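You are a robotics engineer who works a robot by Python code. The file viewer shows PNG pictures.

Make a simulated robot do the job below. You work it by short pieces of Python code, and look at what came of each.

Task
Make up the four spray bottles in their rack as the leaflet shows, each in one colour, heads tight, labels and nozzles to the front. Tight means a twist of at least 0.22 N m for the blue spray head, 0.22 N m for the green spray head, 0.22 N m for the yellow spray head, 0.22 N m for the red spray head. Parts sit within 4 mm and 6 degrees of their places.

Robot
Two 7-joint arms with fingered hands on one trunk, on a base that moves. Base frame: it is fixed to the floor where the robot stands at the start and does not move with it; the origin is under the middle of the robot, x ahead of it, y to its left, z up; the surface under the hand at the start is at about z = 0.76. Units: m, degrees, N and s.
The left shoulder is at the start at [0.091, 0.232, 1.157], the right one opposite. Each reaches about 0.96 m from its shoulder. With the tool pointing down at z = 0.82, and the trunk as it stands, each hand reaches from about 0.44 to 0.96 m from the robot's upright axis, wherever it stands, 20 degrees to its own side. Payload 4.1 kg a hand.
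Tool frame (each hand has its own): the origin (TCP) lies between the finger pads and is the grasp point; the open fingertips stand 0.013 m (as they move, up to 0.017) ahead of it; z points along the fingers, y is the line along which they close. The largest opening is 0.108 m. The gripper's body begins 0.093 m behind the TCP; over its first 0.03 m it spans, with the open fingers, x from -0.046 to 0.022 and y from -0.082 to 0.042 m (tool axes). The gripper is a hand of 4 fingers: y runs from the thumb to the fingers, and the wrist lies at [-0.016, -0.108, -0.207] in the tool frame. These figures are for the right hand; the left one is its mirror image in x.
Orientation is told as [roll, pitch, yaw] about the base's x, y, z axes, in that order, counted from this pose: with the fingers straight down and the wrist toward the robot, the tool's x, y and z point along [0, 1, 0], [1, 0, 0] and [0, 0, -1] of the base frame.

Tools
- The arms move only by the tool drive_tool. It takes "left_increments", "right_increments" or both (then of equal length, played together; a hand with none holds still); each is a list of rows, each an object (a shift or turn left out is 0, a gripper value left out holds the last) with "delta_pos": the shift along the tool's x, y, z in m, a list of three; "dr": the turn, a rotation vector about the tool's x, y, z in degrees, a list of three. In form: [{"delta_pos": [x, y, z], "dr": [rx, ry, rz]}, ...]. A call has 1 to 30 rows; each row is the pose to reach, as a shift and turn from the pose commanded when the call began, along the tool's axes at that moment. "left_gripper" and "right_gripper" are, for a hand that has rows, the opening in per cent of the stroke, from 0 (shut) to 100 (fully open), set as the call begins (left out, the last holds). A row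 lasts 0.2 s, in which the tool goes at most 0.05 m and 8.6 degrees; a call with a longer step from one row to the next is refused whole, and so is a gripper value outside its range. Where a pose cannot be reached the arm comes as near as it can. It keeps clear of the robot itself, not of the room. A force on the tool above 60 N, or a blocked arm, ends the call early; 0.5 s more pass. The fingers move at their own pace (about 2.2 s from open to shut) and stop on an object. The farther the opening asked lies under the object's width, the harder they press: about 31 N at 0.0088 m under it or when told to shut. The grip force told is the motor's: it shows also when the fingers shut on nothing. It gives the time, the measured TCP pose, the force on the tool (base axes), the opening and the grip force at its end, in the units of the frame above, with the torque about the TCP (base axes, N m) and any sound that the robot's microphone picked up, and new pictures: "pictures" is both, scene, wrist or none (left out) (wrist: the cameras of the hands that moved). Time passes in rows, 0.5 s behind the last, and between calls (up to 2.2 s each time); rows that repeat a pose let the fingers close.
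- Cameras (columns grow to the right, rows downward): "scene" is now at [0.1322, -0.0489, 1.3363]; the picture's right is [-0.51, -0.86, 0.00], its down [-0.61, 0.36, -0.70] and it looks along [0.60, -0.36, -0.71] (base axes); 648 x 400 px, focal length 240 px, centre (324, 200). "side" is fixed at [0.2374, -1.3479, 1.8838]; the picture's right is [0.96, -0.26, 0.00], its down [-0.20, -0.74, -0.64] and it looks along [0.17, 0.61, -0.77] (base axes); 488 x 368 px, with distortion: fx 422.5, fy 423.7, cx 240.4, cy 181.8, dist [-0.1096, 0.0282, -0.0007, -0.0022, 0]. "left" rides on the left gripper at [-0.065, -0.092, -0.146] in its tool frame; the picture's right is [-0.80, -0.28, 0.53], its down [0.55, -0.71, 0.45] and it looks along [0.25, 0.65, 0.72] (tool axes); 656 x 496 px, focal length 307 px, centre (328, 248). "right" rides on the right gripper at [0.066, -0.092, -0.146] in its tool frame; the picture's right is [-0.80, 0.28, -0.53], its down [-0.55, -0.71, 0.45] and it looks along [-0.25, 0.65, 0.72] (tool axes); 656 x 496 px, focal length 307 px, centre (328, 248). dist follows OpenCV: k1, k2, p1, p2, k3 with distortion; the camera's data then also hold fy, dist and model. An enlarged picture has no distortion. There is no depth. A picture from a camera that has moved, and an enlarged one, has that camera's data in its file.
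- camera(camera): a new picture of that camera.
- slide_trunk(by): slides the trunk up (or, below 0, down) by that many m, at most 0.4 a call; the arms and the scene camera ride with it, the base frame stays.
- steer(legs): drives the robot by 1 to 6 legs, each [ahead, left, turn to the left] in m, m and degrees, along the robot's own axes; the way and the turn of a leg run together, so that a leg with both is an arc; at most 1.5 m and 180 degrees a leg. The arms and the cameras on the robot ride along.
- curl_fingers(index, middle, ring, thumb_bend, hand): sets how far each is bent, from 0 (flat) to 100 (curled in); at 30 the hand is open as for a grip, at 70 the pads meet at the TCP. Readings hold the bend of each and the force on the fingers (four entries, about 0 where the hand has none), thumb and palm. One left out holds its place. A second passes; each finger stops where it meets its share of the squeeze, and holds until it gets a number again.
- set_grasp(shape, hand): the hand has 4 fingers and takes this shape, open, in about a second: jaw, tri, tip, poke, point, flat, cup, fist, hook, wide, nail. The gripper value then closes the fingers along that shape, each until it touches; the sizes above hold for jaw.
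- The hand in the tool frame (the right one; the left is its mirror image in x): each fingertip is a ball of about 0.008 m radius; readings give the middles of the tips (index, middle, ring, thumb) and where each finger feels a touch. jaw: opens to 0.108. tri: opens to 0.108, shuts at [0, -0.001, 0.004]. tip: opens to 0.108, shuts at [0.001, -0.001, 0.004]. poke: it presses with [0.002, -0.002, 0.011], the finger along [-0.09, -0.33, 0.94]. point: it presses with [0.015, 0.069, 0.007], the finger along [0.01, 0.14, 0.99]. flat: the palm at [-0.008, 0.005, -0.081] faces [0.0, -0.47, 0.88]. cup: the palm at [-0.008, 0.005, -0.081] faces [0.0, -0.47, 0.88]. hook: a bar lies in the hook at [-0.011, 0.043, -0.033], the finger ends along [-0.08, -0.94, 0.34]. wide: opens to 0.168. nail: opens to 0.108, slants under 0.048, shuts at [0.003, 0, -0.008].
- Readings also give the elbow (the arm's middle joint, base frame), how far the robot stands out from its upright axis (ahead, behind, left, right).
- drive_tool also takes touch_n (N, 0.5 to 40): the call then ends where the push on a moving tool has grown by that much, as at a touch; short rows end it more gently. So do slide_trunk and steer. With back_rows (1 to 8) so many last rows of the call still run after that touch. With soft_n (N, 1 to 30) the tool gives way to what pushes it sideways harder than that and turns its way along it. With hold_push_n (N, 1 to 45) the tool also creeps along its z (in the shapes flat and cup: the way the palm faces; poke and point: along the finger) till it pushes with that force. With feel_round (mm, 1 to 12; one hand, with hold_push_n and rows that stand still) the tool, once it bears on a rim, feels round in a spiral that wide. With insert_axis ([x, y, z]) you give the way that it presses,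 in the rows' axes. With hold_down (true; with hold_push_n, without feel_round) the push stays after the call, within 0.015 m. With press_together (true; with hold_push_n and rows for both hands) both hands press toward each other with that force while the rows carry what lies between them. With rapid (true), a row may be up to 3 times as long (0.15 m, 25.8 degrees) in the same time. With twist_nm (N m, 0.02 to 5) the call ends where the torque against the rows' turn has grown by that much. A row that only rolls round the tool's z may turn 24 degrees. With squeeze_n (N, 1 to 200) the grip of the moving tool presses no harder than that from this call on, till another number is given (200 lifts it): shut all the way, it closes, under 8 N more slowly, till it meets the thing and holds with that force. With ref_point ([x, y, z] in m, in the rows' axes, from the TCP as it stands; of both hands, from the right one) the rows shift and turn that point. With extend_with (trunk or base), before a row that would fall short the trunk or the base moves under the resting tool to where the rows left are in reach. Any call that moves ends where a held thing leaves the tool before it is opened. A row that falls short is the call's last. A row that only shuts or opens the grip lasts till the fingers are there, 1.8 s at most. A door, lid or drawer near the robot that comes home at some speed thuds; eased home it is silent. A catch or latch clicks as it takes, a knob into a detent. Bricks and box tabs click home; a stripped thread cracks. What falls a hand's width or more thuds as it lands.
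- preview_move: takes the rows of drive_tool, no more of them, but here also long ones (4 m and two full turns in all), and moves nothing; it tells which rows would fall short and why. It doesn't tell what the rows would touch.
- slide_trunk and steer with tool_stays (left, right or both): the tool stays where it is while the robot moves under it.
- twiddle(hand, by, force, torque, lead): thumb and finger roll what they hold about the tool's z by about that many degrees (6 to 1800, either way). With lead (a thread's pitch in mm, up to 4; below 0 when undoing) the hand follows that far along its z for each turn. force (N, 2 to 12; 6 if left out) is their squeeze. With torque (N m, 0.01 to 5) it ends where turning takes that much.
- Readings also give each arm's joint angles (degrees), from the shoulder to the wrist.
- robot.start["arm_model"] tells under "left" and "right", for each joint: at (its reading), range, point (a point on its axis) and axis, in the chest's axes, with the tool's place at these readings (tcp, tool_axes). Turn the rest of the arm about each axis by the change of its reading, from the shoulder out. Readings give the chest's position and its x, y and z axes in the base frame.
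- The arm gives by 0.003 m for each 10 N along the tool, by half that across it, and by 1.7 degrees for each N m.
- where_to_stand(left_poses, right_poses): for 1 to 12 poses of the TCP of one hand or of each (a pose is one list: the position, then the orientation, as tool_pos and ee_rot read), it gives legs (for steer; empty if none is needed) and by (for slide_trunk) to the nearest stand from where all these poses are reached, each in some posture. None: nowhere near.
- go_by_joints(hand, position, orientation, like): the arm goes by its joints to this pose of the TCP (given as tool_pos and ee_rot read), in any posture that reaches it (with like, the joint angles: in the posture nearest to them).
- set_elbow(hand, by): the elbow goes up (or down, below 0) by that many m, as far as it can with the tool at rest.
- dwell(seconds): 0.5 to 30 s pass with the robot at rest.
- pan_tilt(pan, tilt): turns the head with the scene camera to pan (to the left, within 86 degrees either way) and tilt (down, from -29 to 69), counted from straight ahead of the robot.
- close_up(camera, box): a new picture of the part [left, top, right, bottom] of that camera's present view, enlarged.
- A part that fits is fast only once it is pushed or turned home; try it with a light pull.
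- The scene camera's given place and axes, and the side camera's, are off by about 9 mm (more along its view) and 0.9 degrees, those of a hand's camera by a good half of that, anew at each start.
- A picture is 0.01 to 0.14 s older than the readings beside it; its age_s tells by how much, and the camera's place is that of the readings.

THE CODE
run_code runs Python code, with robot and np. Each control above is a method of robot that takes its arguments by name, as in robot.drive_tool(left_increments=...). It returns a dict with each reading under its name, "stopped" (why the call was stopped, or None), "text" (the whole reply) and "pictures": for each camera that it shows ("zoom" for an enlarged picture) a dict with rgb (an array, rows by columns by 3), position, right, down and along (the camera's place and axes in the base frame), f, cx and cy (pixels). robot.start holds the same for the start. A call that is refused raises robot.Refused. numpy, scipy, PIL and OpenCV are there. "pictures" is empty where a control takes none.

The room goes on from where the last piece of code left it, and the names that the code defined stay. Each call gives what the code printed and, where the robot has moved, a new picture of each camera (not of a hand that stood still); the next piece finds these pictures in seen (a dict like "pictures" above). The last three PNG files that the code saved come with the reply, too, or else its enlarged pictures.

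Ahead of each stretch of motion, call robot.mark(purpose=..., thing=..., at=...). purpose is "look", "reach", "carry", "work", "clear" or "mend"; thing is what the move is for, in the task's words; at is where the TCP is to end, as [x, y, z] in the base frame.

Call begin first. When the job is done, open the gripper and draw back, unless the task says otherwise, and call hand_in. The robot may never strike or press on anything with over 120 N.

Request:
begin()

```text
The code runs in /workdir/runs/start0.
t: 0.0
left_tool_pos: [0.6424, -0.1028, 1.0113]
left_ee_rot: [0.1, 0.1, -0.1]
left_wrist_force: [-0.7, -0.3, 0.9]
left_torque: [0.02, 0.01, 0.02]
left_width: 0.1074
left_gripper_force: 0.0
left_shape: jaw
left_bend: [30.0, 30.0, 30.0, 30.0]
left_finger forces: [0.0, 0.1, 0.1, 0.0, 0.1, 0.0]
left_fingertips: [[-0.009, 0.0605, 0.0045], [0.0102, 0.0621, 0.0043], [0.0275, 0.0613, 0.0002], [0.0082, -0.0615, 0.0019]]
left_joint angles: [100.4, 26.8, -74.3, 81.2, -113.5, 82.7, -103.1]
left_elbow: [0.4652, 0.2445, 1.2382]
right_tool_pos: [0.465, -0.4892, 1.0266]
right_ee_rot: [0.1, 0.2, 0.0]
right_wrist_force: [-0.1, -0.3, -0.7]
right_torque: [-0.01, 0.02, 0.0]
right_width: 0.1078
right_gripper_force: 0.1
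right_shape: jaw
right_bend: [30.0, 30.0, 30.0, 30.0]
right_finger forces: [0.1, 0.1, 0.0, 0.0, 0.0, 0.0]
right_fingertips: [[0.0091, 0.0613, 0.004], [-0.0107, 0.0623, 0.0035], [-0.0278, 0.0619, -0.0002], [-0.0063, -0.0616, 0.0022]]
right_joint angles: [2.6, 146.8, -41.9, 128.7, 25.2, 5.0, 104.0]
right_elbow: [0.0844, -0.4659, 1.4409]
trunk travel left (down, up): [-0.639, 0.301]
robot x, y, heading: [-0.0005, 0.0041, -0.1]
stands out: [0.724, 0.289, 0.318, 0.572]
chest position: [0.0033, -0.0022, 1.1337]
chest axes: [[1.0, 0.0, -0.0035], [0.0, 1.0, 0.0019], [0.0035, -0.0019, 1.0]]
head pan, tilt: [-30.9, 45.0]
at 0 s; pictures: scene, right, left, side
```

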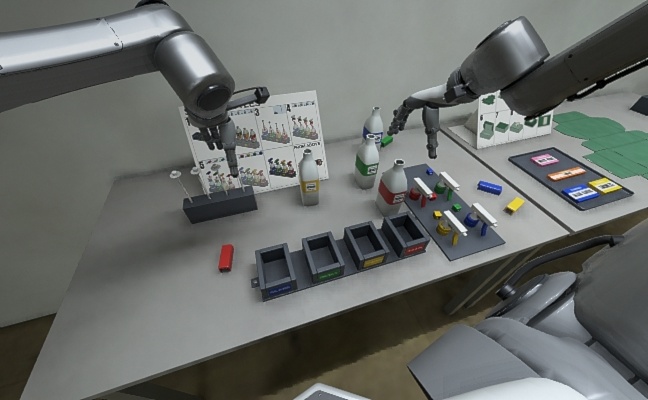

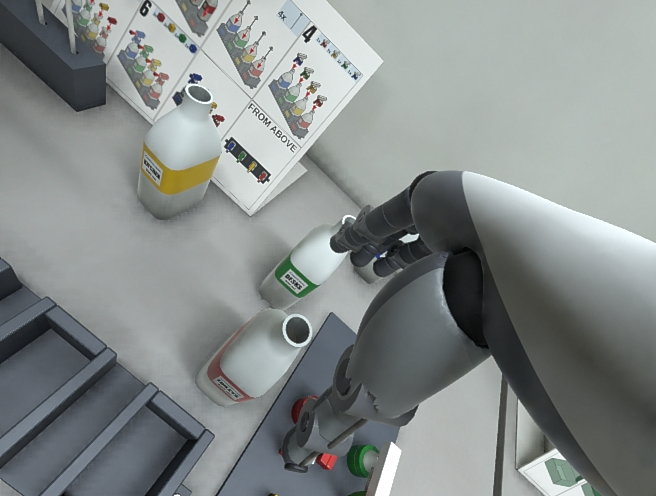

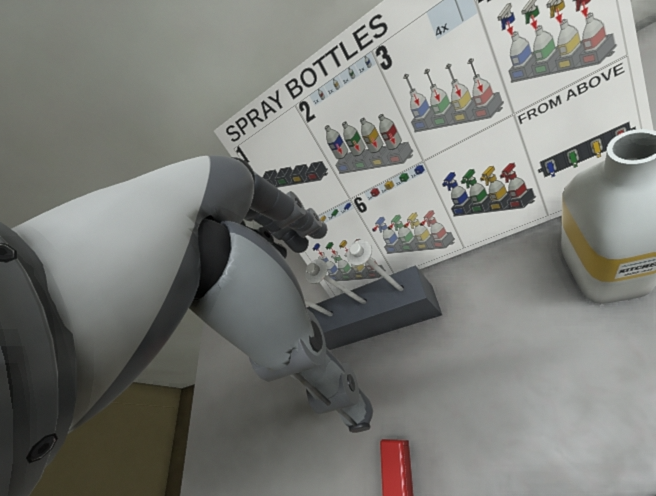

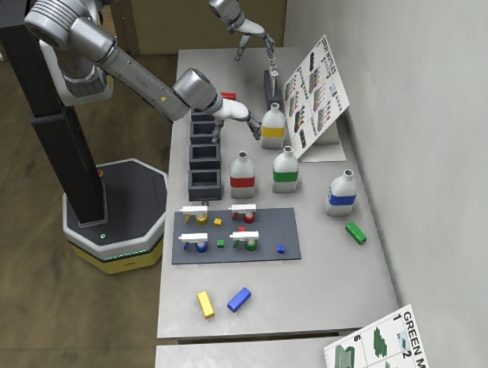

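```python
import numpy as np, cv2
from PIL import Image
print(robot.start.keys())
print(robot.start['arm_model'])
for k,v in robot.start['pictures'].items():
    print(k,{a:b for a,b in v.items() if a!='rgb'})
def save(p,name):
    Image.fromarray(np.asarray(p['rgb']).astype(np.uint8)).save(name)
r=robot.close_up(camera='left',box=[210,0,656,330])
print(r.keys()); save(r['pictures']['zoom'],'a.png'); print({a:b for a,b in r['pictures']['zoom'].items() if a!='rgb'})
r=robot.close_up(camera='scene',box=[170,80,340,210]); save(r['pictures']['zoom'],'b.png')
r=robot.close_up(camera='scene',box=[385,150,535,265]); save(r['pictures']['zoom'],'c.png')
```

```text
dict_keys(['stopped', 'text', 't', 'left_tool_pos', 'left_ee_rot', 'left_wrist_force', 'left_torque', 'left_width', 'left_gripper_force', 'left_shape', 'left_bend', 'left_finger forces', 'left_fingertips', 'left_joint angles', 'left_elbow', 'right_tool_pos', 'right_ee_rot', 'right_wrist_force', 'right_torque', 'right_width', 'right_gripper_force', 'right_shape', 'right_bend', 'right_finger forces', 'right_fingertips', 'right_joint angles', 'right_elbow', 'trunk travel left (down, up)', 'robot x, y, heading', 'stands out', 'chest position', 'chest axes', 'head pan, tilt', 'pictures', 'arm_model'])
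{'left': {'at': [100.38, 26.81, -74.31, 81.21, -113.53, 82.66, -103.1], 'range': [[-66.0, 170.0], [-23.0, 147.0], [-147.0, 147.0], [2.0, 144.0], [-164.0, 164.0], [-115.0, 115.0], [-172.0, 172.0]], 'point': [[0.066, 0.1678, 0.0002], [0.0873, 0.2339, 0.0247], [0.1986, 0.2462, 0.0502], [0.4618, 0.2437, 0.1099], [0.5186, 0.1498, 0.1208], [0.5256, -0.0819, 0.0908], [0.559, -0.082, 0.047]], 'axis': [[0.001, -0.9559, -0.2937], [-0.1835, -0.2889, 0.9396], [-0.969, -0.1075, -0.2223], [0.2214, 0.0208, -0.975], [-0.2562, 0.9659, -0.0376], [0.7743, 0.2284, 0.5902], [-0.6066, 0.0022, 0.795]], 'slides': [False, False, False, False, False, False, False], 'tcp': [0.6351, -0.0987, -0.1155], 'tool_axes': [[-0.0001, 1.0, -0.0029], [1.0, 0.0001, 0.006], [0.006, -0.0029, -1.0]]}, 'right': {'at': [2.65, 146.76, -41.85, 128.66, 25.23, 4.99, 104.05], 'range': [[-66.0, 170.0], [-23.0, 147.0], [-147.0, 147.0], [2.0, 144.0], [-164.0, 164.0], [-115.0, 115.0], [-172.0, 172.0]], 'point': [[0.066, -0.1635, 0.0008], [0.067, -0.2371, 0.001], [0.0633, -0.2999, 0.0971], [0.0789, -0.4637, 0.311], [0.1588, -0.4971, 0.2428], [0.3484, -0.5006, 0.1062], [0.3818, -0.5008, 0.0624]], 'axis': [[-0.001, -0.9548, 0.2973], [-0.9988, -0.0137, -0.0476], [-0.0324, -0.5467, 0.8367], [0.6384, 0.6328, 0.4382], [0.6207, -0.0866, -0.7793], [0.7715, 0.2444, 0.5874], [0.6062, -0.0023, -0.7953]], 'slides': [False, False, False, False, False, False, False], 'tcp': [0.4578, -0.485, -0.1002], 'tool_axes': [[0.0001, 1.0, -0.0029], [1.0, -0.0001, 0.0055], [0.0055, -0.0029, -1.0]]}}
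scene {'position': array([ 0.1322, -0.0489,  1.3363]), 'right': array([-5.130e-01, -8.584e-01,  2.000e-04]), 'down': array([-0.6099,  0.3644, -0.7037]), 'along': array([ 0.604 , -0.3611, -0.7105]), 'f': 239.7, 'cx': 324.0, 'cy': 200.0, 'age_s': 0.091}
right {'position': array([ 0.374 , -0.4232,  1.174 ]), 'right': array([ 0.2835, -0.7991,  0.5302]), 'down': array([-0.7065, -0.5479, -0.448 ]), 'along': array([ 0.6484, -0.2476, -0.72  ]), 'f': 306.8, 'cx': 328.0, 'cy': 248.0, 'age_s': 0.094}
left {'position': array([ 0.5497, -0.1682,  1.1554]), 'right': array([-0.2819, -0.797 , -0.5341]), 'down': array([-0.7057,  0.5494, -0.4473]), 'along': array([ 0.65  ,  0.2508, -0.7173]), 'f': 306.8, 'cx': 328.0, 'cy': 248.0, 'age_s': 0.108}
side {'position': array([ 0.2374, -1.3479,  1.8838]), 'right': array([ 0.965 , -0.2624,  0.    ]), 'down': array([-0.2022, -0.7438, -0.6371]), 'along': array([ 0.1672,  0.6148, -0.7708]), 'f': 422.5, 'cx': 240.4, 'cy': 181.8, 'fy': 423.7, 'dist': array([-0.1096,  0.0282, -0.0007, -0.0022,  0.    ]), 'model': 'radial', 'age_s': 0.097}
dict_keys(['stopped', 'text', '1.47 times; it has an f, cx and cy of its own', 'pictures'])
{'position': array([ 0.5497, -0.1682,  1.1554]), 'right': array([-0.2819, -0.797 , -0.5341]), 'down': array([-0.7057,  0.5494, -0.4473]), 'along': array([ 0.65  ,  0.2508, -0.7173]), 'f': 451.3, 'cx': 173.6, 'cy': 364.8, 'age_s': 0.108}
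at 0 s; pictures: a.png, b.png, c.png
```

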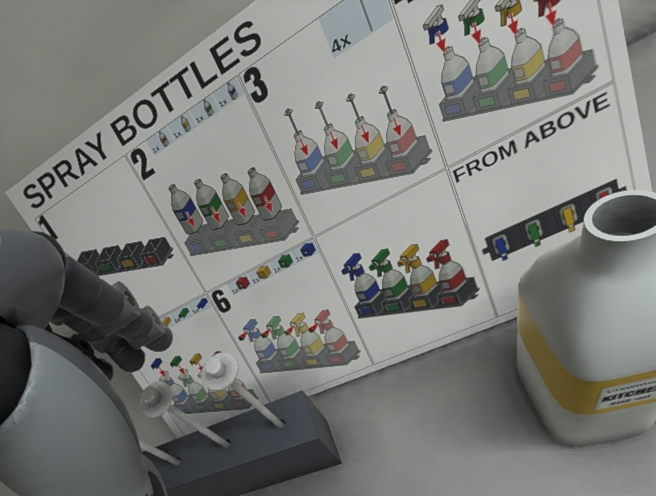

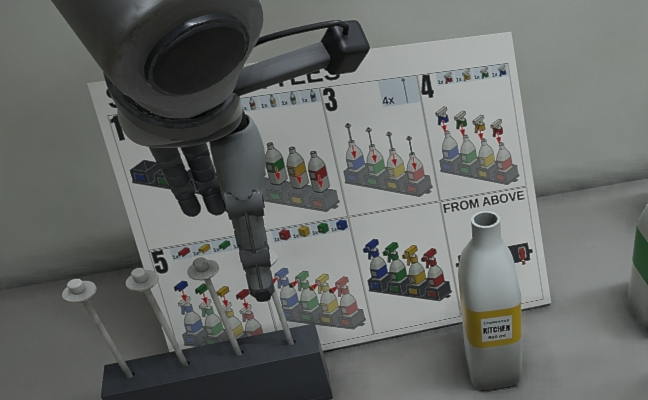

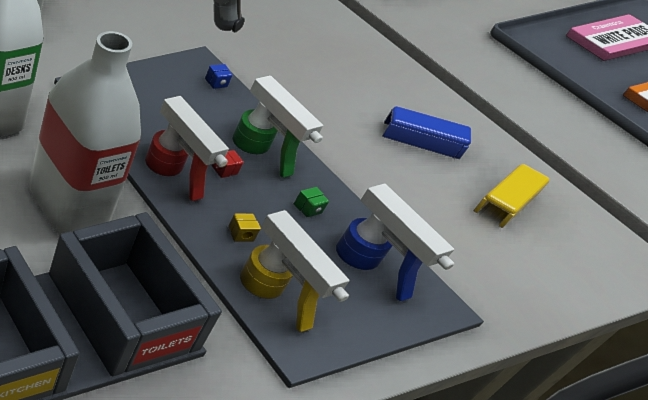

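```python
def zoom(cam,box,name):
    r=robot.close_up(camera=cam,box=box); p=r['pictures']['zoom']; save(p,name); return p
p=zoom('left',[300,150,460,270],'a.png')
p=zoom('left',[420,110,640,250],'b.png')
p=zoom('left',[480,0,640,100],'c.png')
```

```text
at 0 s; pictures: a.png, b.png, c.png
```

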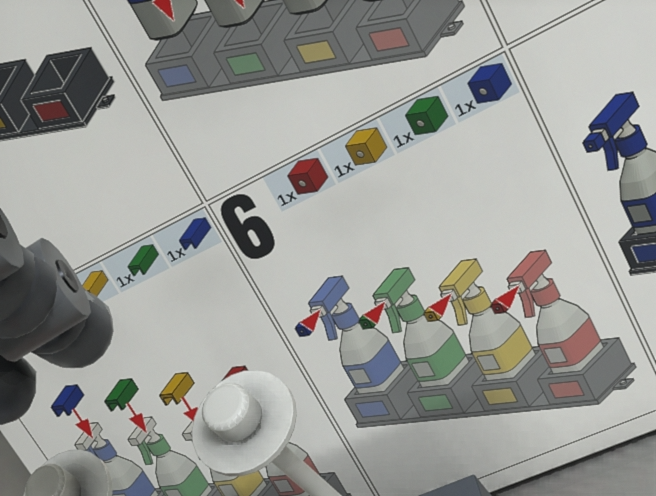

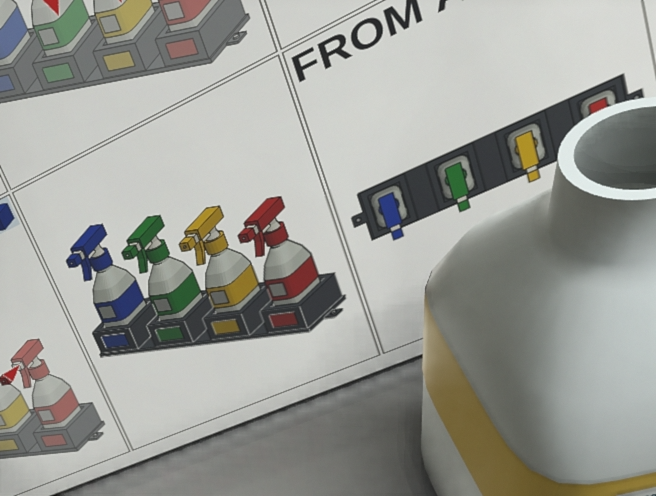

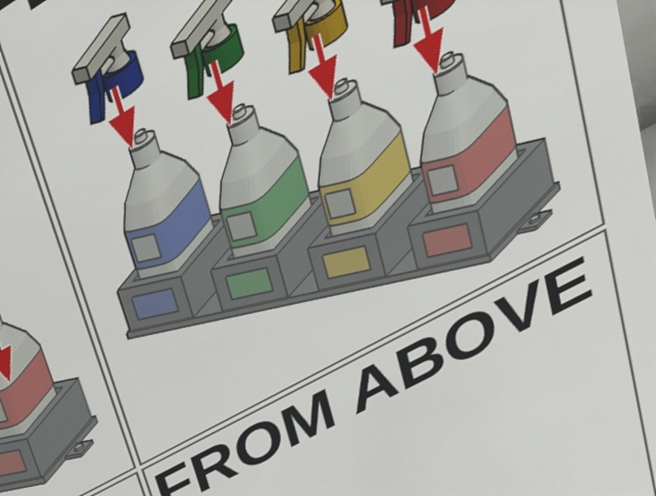

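```python
p=zoom('scene',[200,135,275,185],'a.png')
p=zoom('right',[200,0,390,143],'b.png')
p=zoom('right',[60,0,300,220],'c.png')
```

```text
at 0 s; pictures: a.png, b.png, c.png
```

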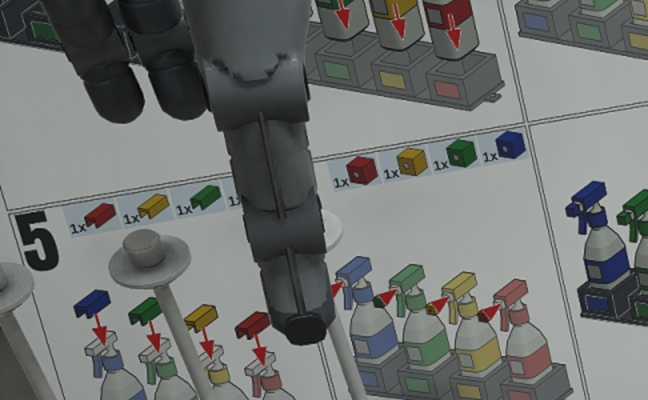

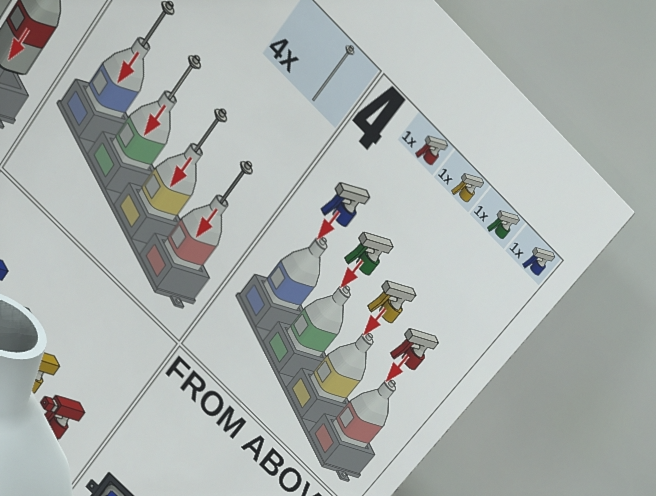

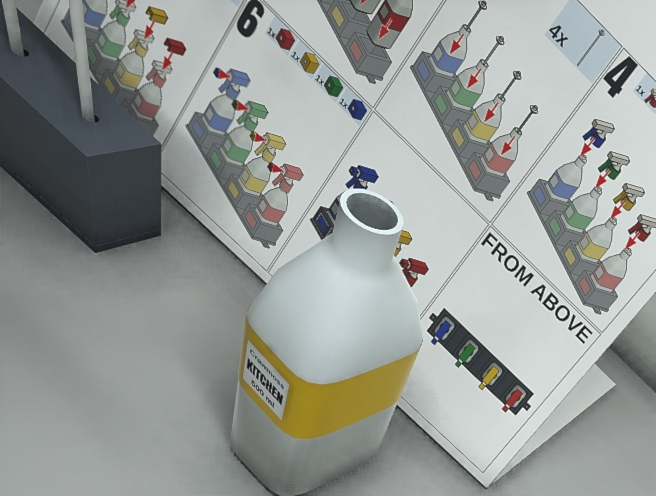

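```python
Z={}
Z['rack1']=zoom('scene',[245,225,353,305],'a.png')
Z['rack2']=zoom('scene',[335,200,443,280],'b.png')
Z['s_tray']=zoom('side',[165,185,305,290],'c.png')
```

```text
at 0 s; pictures: a.png, b.png, c.png
```

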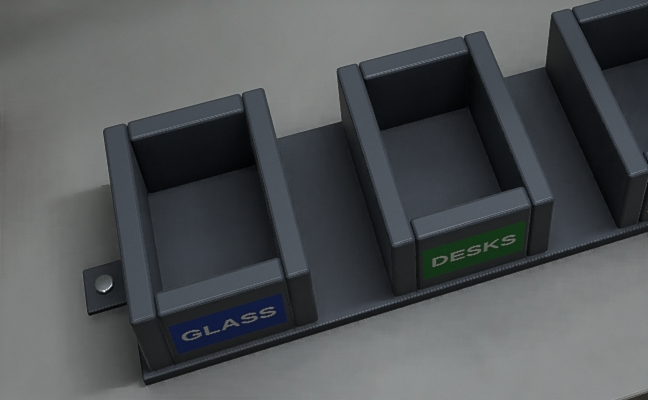

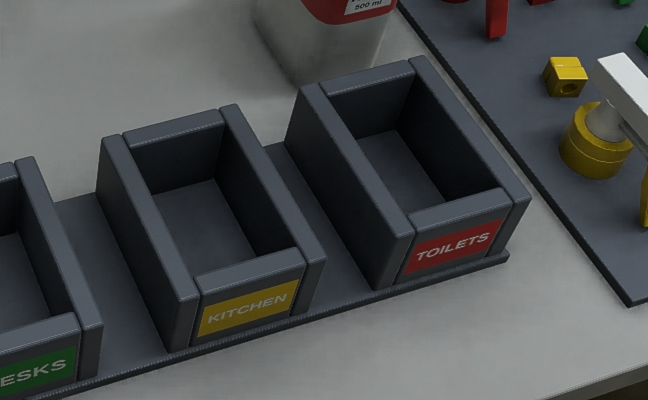

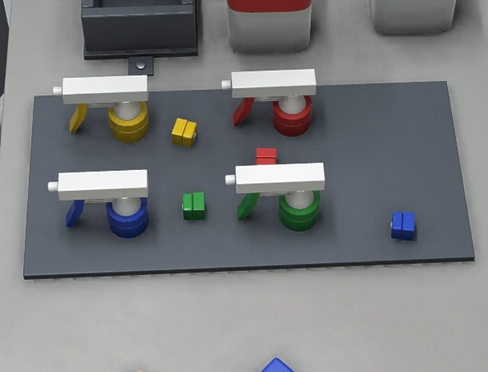

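```python
Z['s_rack']=zoom('side',[175,90,315,200],'a.png')
Z['s_bot']=zoom('side',[260,140,380,250],'b.png')
Z['bot']=zoom('scene',[290,100,460,220],'c.png')
```

```text
at 0 s; pictures: a.png, b.png, c.png
```

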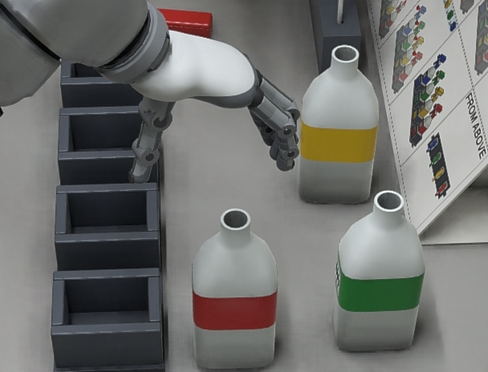

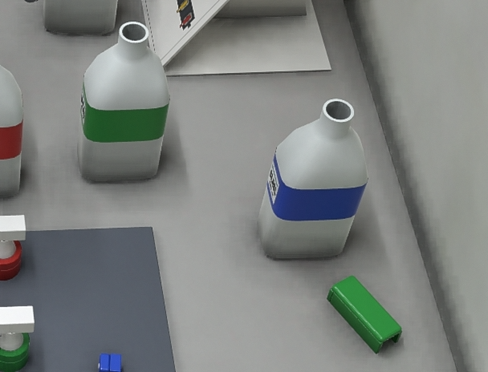

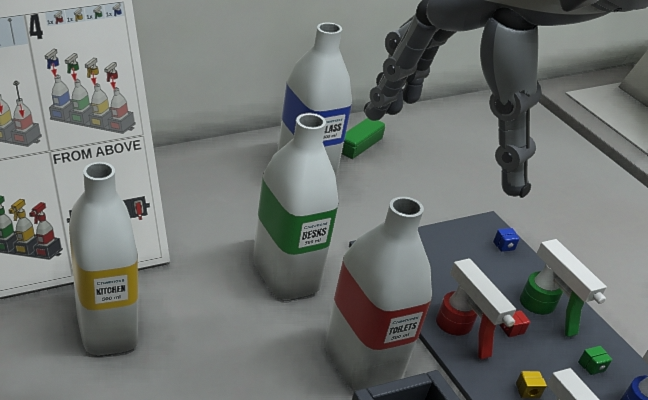

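```python
Z['h1']=zoom('scene',[425,195,506,255],'a.png')
Z['h2']=zoom('scene',[400,160,481,215],'b.png')
Z['h3']=zoom('side',[175,198,265,262],'c.png')
```

```text
at 0 s; pictures: a.png, b.png, c.png
```

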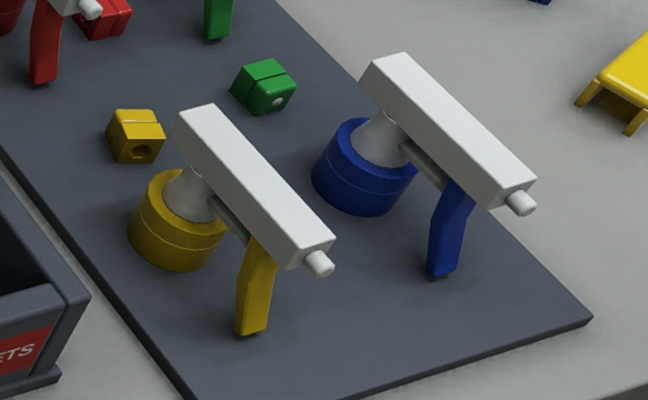

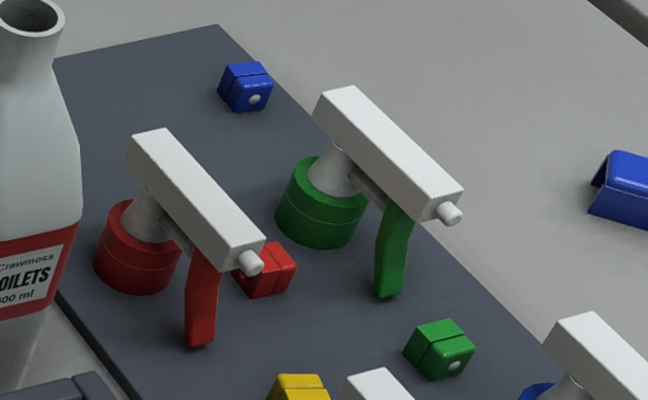

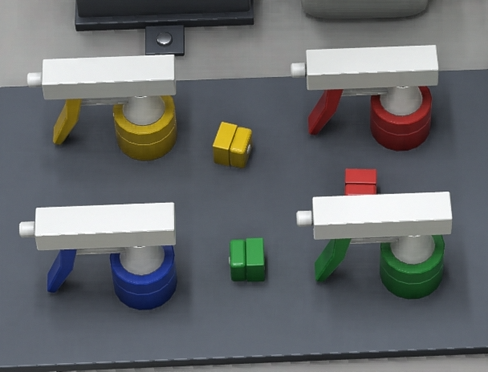

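```python
Z['c1']=zoom('scene',[465,170,546,222],'a.png')
Z['c2']=zoom('side',[185,275,265,335],'b.png')
Z['t1']=zoom('scene',[160,155,268,230],'c.png')
```

```text
at 0 s; pictures: a.png, b.png, c.png
```

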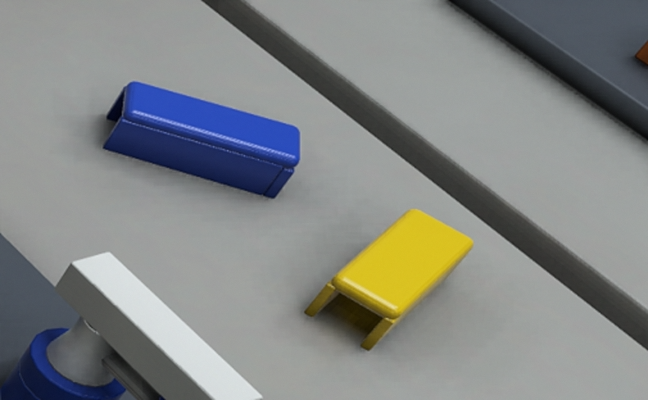

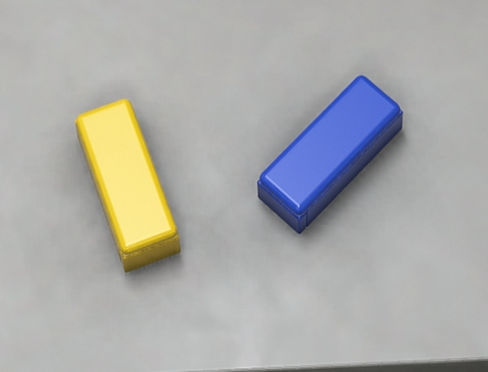

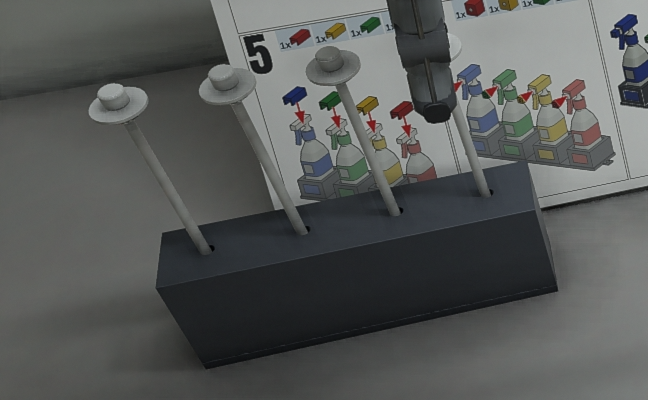

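```python
from scipy.spatial.transform import Rotation as Rot
from scipy.optimize import least_squares
np.set_printoptions(precision=4,suppress=True,linewidth=160)
def camR(p): 
    M=np.array([p['right'],p['down'],p['along']],float).T
    u,s,vt=np.linalg.svd(M); return u@vt
def ray(p,u,v):
    d=camR(p)@np.array([(u-p['cx'])/p['f'],(v-p['cy'])/p.get('fy',p['f']),1.0]); return np.array(p['position'],float),d/np.linalg.norm(d)
def proj(p,X):
    q=(np.atleast_2d(X)-p['position'])@camR(p)
    o=np.c_[p['cx']+p['f']*q[:,0]/q[:,2],p['cy']+p.get('fy',p['f'])*q[:,1]/q[:,2]]
    return o[0] if np.ndim(X)==1 else o
def tri(obs):
    A=np.zeros((3,3));b=np.zeros(3);rs=[]
    for p,u,v in obs:
        o,d=ray(p,u,v);M=np.eye(3)-np.outer(d,d);A+=M;b+=M@o;rs.append((o,M))
    X=np.linalg.solve(A,b); return X,np.array([np.linalg.norm(M@(X-o)) for o,M in rs])
def atz(p,u,v,z):
    o,d=ray(p,u,v); return o+d*(z-o[2])/d[2]
S=robot.start['pictures']
print('yellow',tri([(Z['bot'],99.5,171),(Z['s_rack'],345.5,52.5),(S['right'],199,94),(S['left'],632,147)]))
print('green',tri([(Z['bot'],310,121),(Z['s_rack'],389,201)]))
print('red',tri([(Z['bot'],405.5,206.5),(Z['s_rack'],235.5,218.5),(S['right'],297,329)]))
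print('blue',tri([(Z['bot'],329.5,28),(Z['s_bot'],338.5,110)]))
Z['r1']=zoom('right',[0,250,328,496],'a.png')
Z['r2']=zoom('right',[230,300,490,496],'b.png')
Z['l1']=zoom('left',[280,220,460,356],'c.png')
```

```text
yellow (array([ 0.6534, -0.3052,  0.9476]), array([0.0013, 0.0097, 0.0031, 0.0096]))
green (array([ 0.6202, -0.5114,  0.948 ]), array([0.004, 0.004]))
red (array([ 0.4801, -0.4987,  0.9486]), array([0.0034, 0.0047, 0.004 ]))
blue (array([ 0.7605, -0.6499,  0.9497]), array([0.0034, 0.0034]))
at 0 s; pictures: a.png, b.png, c.png
```

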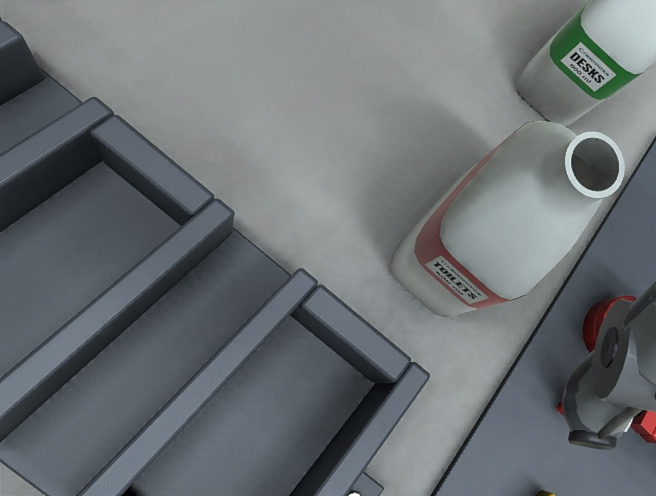

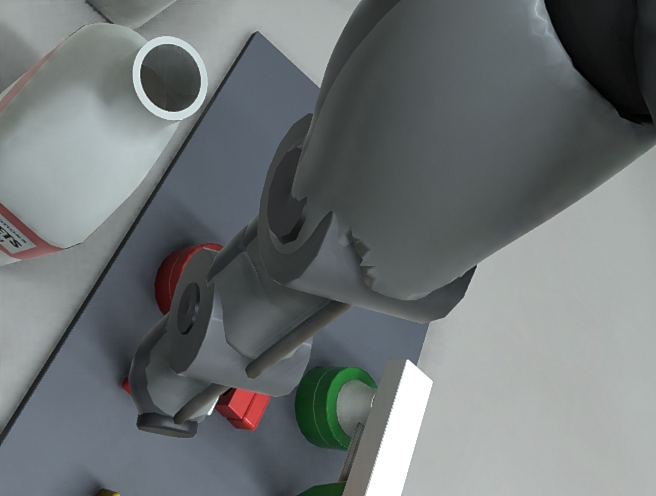

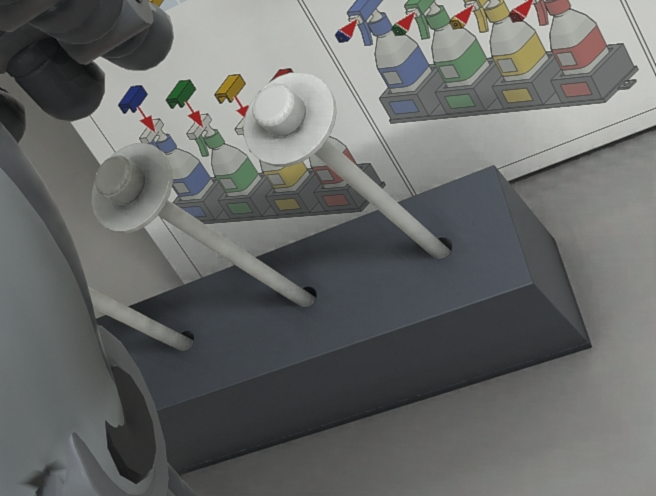

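```python
import time, pickle
SIZE={'scene':(648,400),'side':(488,368),'left':(656,496),'right':(656,496)}
def mosaic(cam,box,k=4):
    """sharp, undistorted, k-times enlarged picture of box, as one pinhole camera dict"""
    W,H=SIZE[cam]; tw,th=W/k,H/k
    l,t,r_,b=box
    nx=int(np.ceil((r_-l)/(tw*0.92)));ny=int(np.ceil((b-t)/(th*0.92)))
    xs=np.linspace(l,max(l,r_-tw),nx) if nx>1 else [min(l,W-tw)]
    ys=np.linspace(t,max(t,b-th),ny) if ny>1 else [min(t,H-th)]
    tiles=[]
    for y in ys:
        for x in xs:
            x0,y0=int(min(x,W-tw)),int(min(y,H-th))
            tiles.append(robot.close_up(camera=cam,box=[x0,y0,int(x0+tw),int(y0+th)])['pictures']['zoom'])
    return tiles
t0=time.time()
T=mosaic('side',[160,80,380,330],4)
print(time.time()-t0,len(T))
for p in T: print(p['rgb'].shape,p['f'],p.get('fy'),p['cx'],p['cy'],p['along'],p['position'])
```

```text
1.8079659938812256 6
(372, 488, 3) 1676.4 None 321.4 408.7 [ 0.1672  0.6148 -0.7708] [ 0.2374 -1.3479  1.8838]
(372, 488, 3) 1650.6 None -68.8 407.3 [ 0.1672  0.6148 -0.7708] [ 0.2374 -1.3479  1.8838]
(372, 488, 3) 1679.9 None 321.4 93.3 [ 0.1672  0.6148 -0.7708] [ 0.2374 -1.3479  1.8838]
(372, 488, 3) 1656.4 None -69.0 93.5 [ 0.1672  0.6148 -0.7708] [ 0.2374 -1.3479  1.8838]
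(372, 488, 3) 1662.2 None 321.1 -220.0 [ 0.1672  0.6148 -0.7708] [ 0.2374 -1.3479  1.8838]
(372, 488, 3) 1635.8 None -68.5 -217.0 [ 0.1672  0.6148 -0.7708] [ 0.2374 -1.3479  1.8838]
at 0 s; pictures: 029_zoom.png, 030_zoom.png, 031_zoom.png
```

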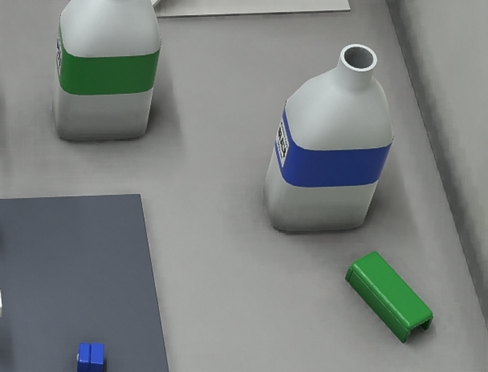

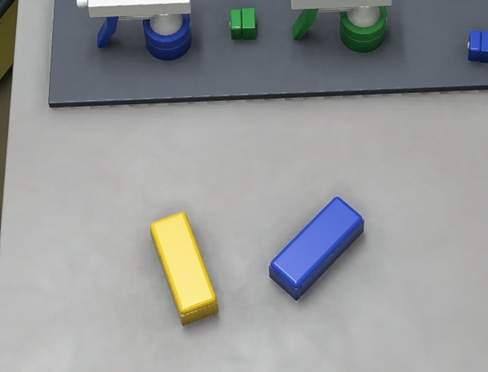

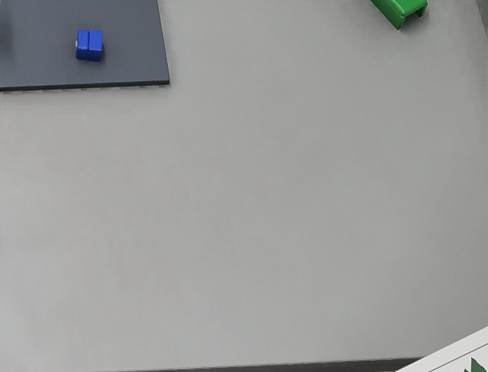

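```python
def P(n,obs): 
    X,e=tri(obs); print(n,X,e); return X
P('tray near-right',[(Z['h1'],593,317),(Z['s_tray'],24,271)])
P('tray far-right',[(Z['h2'],218,24),(Z['s_tray'],473,255)])
P('tray far-left',[(Z['r2'],257,32),(Z['s_tray'],446,82)])
# yellow head top corners
P('y back-left',[(Z['h1'],180,110),(Z['h3'],174,55)])
P('y back-right',[(Z['h1'],213,103),(Z['h3'],175,79)])
P('y front-left',[(Z['h1'],301,251),(Z['h3'],43,58)])
P('y front-right',[(Z['h1'],336,238),(Z['h3'],42,82)])
P('y pin',[(Z['h1'],325,269),(Z['h3'],28,79)])
P('b back-left',[(Z['h1'],373,60),(Z['h3'],174,203)])
P('b back-right',[(Z['h1'],405,52),(Z['h3'],175,230)])
P('b front-left',[(Z['h1'],504,190),(Z['h3'],37,207)])
P('b front-right',[(Z['h1'],537,177),(Z['h3'],35,234)])
P('g back-left',[(Z['h2'],322,91),(Z['h3'],450,193),(Z['r2'],407,360)])
P('g back-right',[(Z['h2'],353,85),(Z['h3'],452,219),(Z['r2'],433,380)])
P('r back-left',[(Z['h2'],131,134),(Z['h3'],436,46)])
P('r back-right',[(Z['h2'],165,127),(Z['h3'],438,70)])
# rack
P('red pocket far-right',[(Z['rack2'],424,55),(Z['s_rack'],163,335),(Z['r1'],430,375)])
P('red pocket far-left',[(Z['rack2'],300,87),(Z['s_rack'],161,268),(Z['r1'],301,267)])
P('red pocket near-right',[(Z['rack2'],532,197),(Z['s_rack'],51,335)])
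P('red pocket near-left',[(Z['rack2'],395,236),(Z['s_rack'],53,271)])
P('yel pocket far-right',[(Z['rack2'],236,103),(Z['s_rack'],161,243),(Z['r1'],235,212)])
P('yel pocket near-right',[(Z['rack2'],327,259),(Z['s_rack'],54,243)])
for n,uv in dict(a=(103,128),b=(263,88),c=(131,324),d=(311,272),e=(337,68),f=(485,31),g=(392,246),h=(554,200)).items(): print(n,atz(Z['rack1'],*uv,0.815))
P('tube4 hole',[(Z['t1'],488,192),(Z['l1'],443,247)])
P('tube3 hole',[(Z['t1'],398,211),(Z['l1'],308,295)])
P('tube3 top',[(Z['t1'],330,55),(Z['l1'],113,175)])
P('cover y',[(Z['c1'],404,262),(Z['c2'],126,173)])
P('cover b',[(Z['c1'],212,122),(Z['c2'],331,142)])
print(atz(S['scene'],226,256,0.78))
```

```text
tray near-right [ 0.203  -0.7     0.7626] [0.0024 0.0024]
tray far-right [ 0.5816 -0.7876  0.7663] [0.0032 0.0032]
tray far-left [ 0.6213 -0.6092  0.7708] [0.0042 0.0042]
y back-left [ 0.3442 -0.5732  0.8314] [0.0035 0.0035]
y back-right [ 0.3407 -0.5894  0.8306] [0.003 0.003]
y front-left [ 0.2709 -0.555   0.8299] [0.0028 0.0028]
y front-right [ 0.2676 -0.5719  0.8305] [0.003 0.003]
y pin [ 0.2612 -0.5623  0.8233] [0.0038 0.0038]
b back-left [ 0.3221 -0.6707  0.8306] [0.0027 0.0027]
b back-right [ 0.3186 -0.6876  0.8302] [0.0022 0.0022]
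b front-left [ 0.2493 -0.6532  0.8293] [0.0022 0.0022]
b front-right [ 0.2458 -0.6703  0.8301] [0.0028 0.0028]
g back-left [ 0.47   -0.7065  0.8345] [0.0038 0.0043 0.0042]
g back-right [ 0.4664 -0.723   0.8348] [0.0041 0.0045 0.0051]
r back-left [ 0.4909 -0.6061  0.8322] [0.0039 0.0039]
r back-right [ 0.4869 -0.6228  0.8322] [0.0037 0.0037]
red pocket far-right [ 0.4062 -0.5076  0.8142] [0.0039 0.0049 0.0032]
red pocket far-left [ 0.4236 -0.4268  0.817 ] [0.0036 0.0047 0.0039]
red pocket near-right [ 0.3014 -0.4793  0.8158] [0.0043 0.0043]
red pocket near-left [ 0.3192 -0.3996  0.8169] [0.0051 0.0051]
yel pocket far-right [ 0.4332 -0.389   0.8134] [0.0043 0.0056 0.0026]
yel pocket near-right [ 0.3272 -0.3614  0.8156] [0.005 0.005]
a [ 0.5104 -0.0709  0.815 ]
b [ 0.491  -0.1507  0.815 ]
c [ 0.406  -0.0472  0.815 ]
d [ 0.3869 -0.1271  0.815 ]
e [ 0.4826 -0.1895  0.815 ]
f [ 0.4631 -0.2695  0.815 ]
g [ 0.379  -0.1654  0.815 ]
h [ 0.3599 -0.2441  0.815 ]
tube4 hole [ 0.7328 -0.1185  0.8197] [0.0012 0.0012]
tube3 hole [ 0.7448 -0.0686  0.8185] [0.0013 0.0013]
tube3 top [ 0.7419 -0.0652  0.9342] [0.001 0.001]
cover y [ 0.2723 -0.8584  0.7753] [0.0019 0.0019]
cover b [ 0.3666 -0.869   0.7768] [0.0019 0.0019]
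[ 0.559  -0.0012  0.78  ]
at 0 s; pictures: none, as the robot has not moved
```

```python
AM=robot.start['arm_model']
R0=np.array([[0,1,0],[1,0,0],[0,0,-1.]]).T   # columns: tool x,y,z in base
def Rtool(rpy): return Rot.from_euler('xyz',rpy,degrees=True).as_matrix()@R0
def rpy_of(R): return Rot.from_matrix(R@R0.T).as_euler('xyz',degrees=True)
def rodr(a,t):
    K=np.array([[0,-a[2],a[1]],[a[2],0,-a[0]],[-a[1],a[0],0]]); return np.eye(3)+np.sin(t)*K+(1-np.cos(t))*K@K
class Arm:
    def __init__(s,h):
        m=AM[h]; s.at=np.radians(m['at']); s.lim=np.radians(m['range']); s.pt=np.array(m['point']); s.ax=np.array(m['axis']); s.ax/=np.linalg.norm(s.ax,axis=1)[:,None]
        s.tcp=np.array(m['tcp']); u,_,vt=np.linalg.svd(np.array(m['tool_axes']).T); s.Rt=u@vt
    def fk(s,q,full=False):
        R=np.eye(3);t=np.zeros(3);P=[];A=[]
        for i in range(7):
            p=R@s.pt[i]+t;a=R@s.ax[i];P.append(p);A.append(a)
            Ri=rodr(a,q[i]-s.at[i]);R=Ri@R;t=Ri@(t-p)+p
        if full: return R@s.tcp+t,R@s.Rt,np.array(P),np.array(A)
        return R@s.tcp+t,R@s.Rt
    def ik(s,p,R,q0,it=60,mid=0.02):
        q=np.array(q0,float);c=s.lim.mean(1);w=(s.lim[:,1]-s.lim[:,0])/2
        for k in range(it):
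            pp,RR,P,A=s.fk(q,True)
            e=np.r_[p-pp,0.3*Rot.from_matrix(R@RR.T).as_rotvec()]
            J=np.vstack([np.cross(A,pp-P).T,0.3*A.T])
            free=np.ones(7,bool)
            for _ in range(3):
                Jf=J*free;Ji=Jf.T@np.linalg.inv(Jf@Jf.T+1e-4*np.eye(6))
                g=-((q-c)/w)**5*mid*(k<it-8)
                dq=Ji@e+(np.eye(7)-Ji@Jf)@(g*free)
                bad=((q+dq<s.lim[:,0]+0.02)|(q+dq>s.lim[:,1]-0.02))&free&((q-c)*dq>0)&(abs(q-c)>w-0.03)
                if not bad.any():break
                free&=~bad
            n=abs(dq).max(); dq*=min(1,0.3/(n+1e-9)); q=np.clip(q+dq*free,s.lim[:,0]+0.02,s.lim[:,1]-0.02)
            if np.linalg.norm(e)<2e-4 and k>4: break
        return q,np.linalg.norm(e)
ARM={h:Arm(h) for h in('left','right')}
a=ARM['right']
for h in ARM:
    p,R,Pj,A=ARM[h].fk(ARM[h].at,True)
    print(h,'last axis in tool',R.T@A[6],'points in tool',(Pj-p)@R)
def yawrange(h,p,q0=None):
    a=ARM[h]; q,e=a.ik(p,Rtool([0,0,0]),a.at if q0 is None else q0,it=150)
    if e>2e-3: return None
    out=[]
    for sg in(-1,1):
        qq=q.copy();y=0
        while abs(y)<360:
            q2,e=a.ik(p,Rtool([0,0,y+sg*10]),qq,it=30)
            if e>2e-3 or abs(q2-qq).max()>0.6:break
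            qq=q2;y+=sg*10
        out.append(y)
    return out
for z in(-0.13,-0.25,-0.35,-0.43):
  for x in(0.4,0.5,0.6):
    print(z,x,[(y,yawrange('right',np.array([x,y,z]))) for y in(0.2,0.1,0,-0.1,-0.2,-0.3)])
```

```text
left last axis in tool [-0.0001 -0.6018 -0.7986] points in tool [[ 0.2662 -0.5684 -0.1199]
 [ 0.3322 -0.5469 -0.1444]
 [ 0.3445 -0.4355 -0.1693]
 [ 0.3418 -0.1719 -0.2274]
 [ 0.2478 -0.1151 -0.2377]
 [ 0.0162 -0.1083 -0.207 ]
 [ 0.0162 -0.0751 -0.163 ]]
right last axis in tool [0.0001 0.6018 0.7986] points in tool [[ 0.3212 -0.3913 -0.1041]
 [ 0.2476 -0.3903 -0.1041]
 [ 0.1845 -0.3934 -0.2   ]
 [ 0.0201 -0.3766 -0.4133]
 [-0.0131 -0.2971 -0.3446]
 [-0.0162 -0.1083 -0.207 ]
 [-0.0163 -0.0751 -0.163 ]]
-0.13 0.4 [(0.2, None), (0.1, None), (0, None), (-0.1, None), (-0.2, None), (-0.3, None)]
-0.13 0.5 [(0.2, None), (0.1, None), (0, None), (-0.1, None), (-0.2, [-20, 40]), (-0.3, [-70, 130])]
-0.13 0.6 [(0.2, None), (0.1, None), (0, None), (-0.1, None), (-0.2, None), (-0.3, [-40, 80])]
-0.25 0.4 [(0.2, None), (0.1, None), (0, None), (-0.1, None), (-0.2, None), (-0.3, None)]
-0.25 0.5 [(0.2, None), (0.1, None), (0, None), (-0.1, None), (-0.2, None), (-0.3, [-30, 90])]
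-0.25 0.6 [(0.2, None), (0.1, None), (0, None), (-0.1, None), (-0.2, None), (-0.3, None)]
-0.35 0.4 [(0.2, None), (0.1, None), (0, None), (-0.1, None), (-0.2, None), (-0.3, None)]
-0.35 0.5 [(0.2, None), (0.1, None), (0, None), (-0.1, None), (-0.2, None), (-0.3, None)]
-0.35 0.6 [(0.2, None), (0.1, None), (0, None), (-0.1, None), (-0.2, None), (-0.3, None)]
-0.43 0.4 [(0.2, None), (0.1, None), (0, None), (-0.1, None), (-0.2, None), (-0.3, None)]
-0.43 0.5 [(0.2, None), (0.1, None), (0, None), (-0.1, None), (-0.2, None), (-0.3, None)]
-0.43 0.6 [(0.2, None), (0.1, None), (0, None), (-0.1, None), (-0.2, None), (-0.3, None)]
at 0 s; pictures: none, as the robot has not moved
```

```python
rng=np.random.default_rng(0)
def allik(h,p,R,n=30):
    a=ARM[h];S_=[]
    for i in range(n):
        q0=rng.uniform(a.lim[:,0],a.lim[:,1]); q,e=a.ik(p,R,q0,it=60,mid=0.05)
        if e<1e-3:S_.append(q)
    return np.array(S_)
t0=time.time()
for p in ([0.5,-0.1,-0.13],[0.5,-0.1,-0.3]):
  for yaw in(-90,0,90,180):
    s=allik('right',np.array(p),Rtool([0,0,yaw]),20)
    print(p,yaw,len(s))
    for q in s[:6]:
        _,_,Pj,_=ARM['right'].fk(q,True); print('   ',np.degrees(q).round(0),Pj[3].round(2))
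print(time.time()-t0)
```

```text
[0.5, -0.1, -0.13] -90 3
    [ 128.   34. -122.   99.  -63.   87.  -24.] [ 0.39 -0.24  0.27]
    [ 104.   41.  -83.  121.  110. -113. -171.] [ 0.44 -0.32  0.15]
    [ 140.   28. -125.  119.  127.  -73.  170.] [ 0.34 -0.19  0.32]
[0.5, -0.1, -0.13] 0 1
    [  67.   46.  -37.  126. -123.  112. -107.] [ 0.41 -0.43 -0.04]
[0.5, -0.1, -0.13] 90 9
    [137. -21. 146. 127.  92. 104.  21.] [0.31 0.05 0.17]
    [ 140.   46. -143.  112. -161.  -33.  -94.] [ 0.32 -0.31  0.33]
    [ 110.   69. -101.  126.  127.  -37.  -30.] [ 0.33 -0.47  0.2 ]
    [ 69.  61. -54. 105. -69.  68. 145.] [ 0.37 -0.5   0.  ]
    [ 70.  62. -57. 105. -68.  66. 144.] [ 0.37 -0.5   0.01]
    [ 125.   63. -138.  115.   -9.   30.   95.] [ 0.33 -0.43  0.25]
[0.5, -0.1, -0.13] 180 6
    [ 81.  41. -66.  82. -58. 113.  65.] [ 0.45 -0.37  0.02]
    [ 106.   46. -108.   85.  -36.   93.   46.] [ 0.43 -0.35  0.16]
    [  84.   44.  -59.  101.  133. -109.  -95.] [ 0.44 -0.38  0.04]
    [ 87.  44. -76.  83. -53. 108.  61.] [ 0.44 -0.37  0.05]
    [ 123.   40. -116.   96.  160.  -83. -130.] [ 0.4  -0.29  0.25]
    [ 81.  41. -66.  82. -58. 113.  64.] [ 0.45 -0.37  0.02]
[0.5, -0.1, -0.3] -90 7
    [ 111.   26. -119.  119.  103.  -78. -170.] [ 0.45 -0.22  0.16]
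    [ 114.   25. -121.  119.  104.  -75. -170.] [ 0.44 -0.21  0.17]
    [ 91.  32. -97.  96. -92. 102.  -9.] [ 0.47 -0.29  0.05]
    [  84.   34.  -90.  119.   89. -111. -167.] [ 0.46 -0.32  0.01]
    [ 88.  32. -93.  96. -96. 106.  -9.] [ 0.47 -0.3   0.03]
    [  84.   34.  -90.  119.   89. -110. -167.] [ 0.46 -0.32  0.01]
[0.5, -0.1, -0.3] 0 8
    [  42.   41.  -63.  138.   21. -104.   84.] [ 0.34 -0.43 -0.2 ]
    [ 112.   40. -142.  138.   22.  -59.  149.] [ 0.43 -0.32  0.18]
    [ 106.   44. -135.  139.   25.  -64.  142.] [ 0.43 -0.35  0.15]
    [  36.   35.  -56.  137.   16. -108.   76.] [ 0.31 -0.41 -0.24]
    [  74.   51.  -77.  126. -136.   84.  -86.] [ 0.41 -0.44 -0.01]
    [  13.  -21.  -18.  126.  -29. -106.    4.] [ 0.17 -0.09 -0.34]
[0.5, -0.1, -0.3] 90 11
    [ 46.  51. -47. 102. -88.  67. 138.] [ 0.34 -0.48 -0.14]
    [  27.   19.  -15.  124.   67. -108.  -29.] [ 0.28 -0.34 -0.31]
    [ 52.  57. -58. 126.  85. -58. -18.] [ 0.34 -0.5  -0.09]
    [ 46.  50. -47. 102. -88.  67. 138.] [ 0.34 -0.48 -0.14]
    [ 120.   36. -145.  106. -139.  -24. -126.] [ 0.42 -0.28  0.22]
    [  91.   60. -116.  107.  -41.   24.  111.] [ 0.39 -0.46  0.08]
[0.5, -0.1, -0.3] 180 7
    [  91.   39. -110.   81.  -46.   82.   43.] [ 0.45 -0.34  0.05]
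    [  65.   37.  -60.  101.  112. -107. -100.] [ 0.43 -0.38 -0.09]
    [ 110.   30. -142.   86.  -17.   68.   23.] [ 0.45 -0.26  0.15]
    [  95.   38. -116.   82.  -41.   79.   40.] [ 0.46 -0.33  0.07]
    [  96.   37. -119.   82.  -39.   77.   39.] [ 0.46 -0.32  0.08]
    [ 63.  34. -61.  78. -79. 111.  58.] [ 0.43 -0.36 -0.11]
2.4306204319000244
at 0 s; pictures: none, as the robot has not moved
```

```python
def track(h,p,q,y0):
    a=ARM[h];out=[]
    for sg in(-1,1):
        qq=q.copy();y=y0
        while abs(y-y0)<360:
            q2,e=a.ik(p,Rtool([0,0,y+sg*10]),qq,it=30,mid=0.1)
            if e>2e-3 or abs(q2-qq).max()>0.7:break
            qq=q2;y+=sg*10
        out.append(y)
    return tuple(out)
qA=np.radians([50,52,-50,102,-85,67,138]);qB=np.radians([52,57,-58,126,85,-58,-18]);qC=np.radians([70,90,-80,110,10,10,60])
def best(h,p):
    o=[]
    for q0 in(qA,qB,qC):
        q,e=ARM[h].ik(p,Rtool([0,0,90]),q0,it=80,mid=0.05)
        o.append(track(h,p,q,90) if e<1e-3 else None)
    return o
t0=time.time()
for z in(-0.15,-0.28,-0.4):
  for x in(0.5,0.6,0.7):
    print(z,x)
    for y in(0.1,-0.1,-0.3): print('     ',y,best('right',np.array([x,y,z])))
print(time.time()-t0)
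```

```text
-0.15 0.5
      0.1 [(70, 430), (-110, 270), (-110, 430)]
      -0.1 [(70, 410), (30, 270), (50, 410)]
      -0.3 [(40, 390), (20, 240), (40, 390)]
-0.15 0.6
      0.1 [(50, 180), (-120, 190), (-120, 180)]
      -0.1 [(60, 400), (-130, 240), (40, 400)]
      -0.3 [(40, 380), (-140, 220), (30, 380)]
-0.15 0.7
      0.1 [(60, 110), (-80, 120), (40, 110)]
      -0.1 [(50, 140), (-140, 150), (30, 150)]
      -0.3 [(30, 130), (-160, 140), (20, 140)]
-0.28 0.5
      0.1 [(50, 430), (-60, 270), (-60, 430)]
      -0.1 [(30, 450), (-60, 270), (-60, 450)]
      -0.3 [(0, 390), (-80, 250), (40, 390)]
-0.28 0.6
      0.1 [(50, 180), (-120, 240), (-120, 180)]
      -0.1 [(30, 410), (-80, 250), (-130, 410)]
      -0.3 [(40, 380), (-100, 230), (30, 380)]
-0.28 0.7
      0.1 [(40, 110), (-80, 120), (-80, 110)]
      -0.1 [(30, 140), (-140, 150), (-140, 140)]
      -0.3 [(30, 130), (-160, 150), (20, 130)]
-0.4 0.5
      0.1 [(50, 450), (-40, 270), (-60, 450)]
      -0.1 [(30, 450), (-70, 310), (-60, 450)]
      -0.3 [(0, 450), (-90, 280), (-90, 450)]
-0.4 0.6
      0.1 [(50, 150), (-60, 160), (-110, 150)]
      -0.1 [(30, 450), (-80, 240), (-90, 450)]
      -0.3 [(10, 450), (-100, 220), (-100, 450)]
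-0.4 0.7
      0.1 [(40, 90), (-60, 100), (-60, 100)]
      -0.1 [(20, 120), (-110, 130), (-120, 120)]
      -0.3 [(30, 110), (-150, 120), (-150, 110)]
4.570651054382324
at 0 s; pictures: none, as the robot has not moved
```

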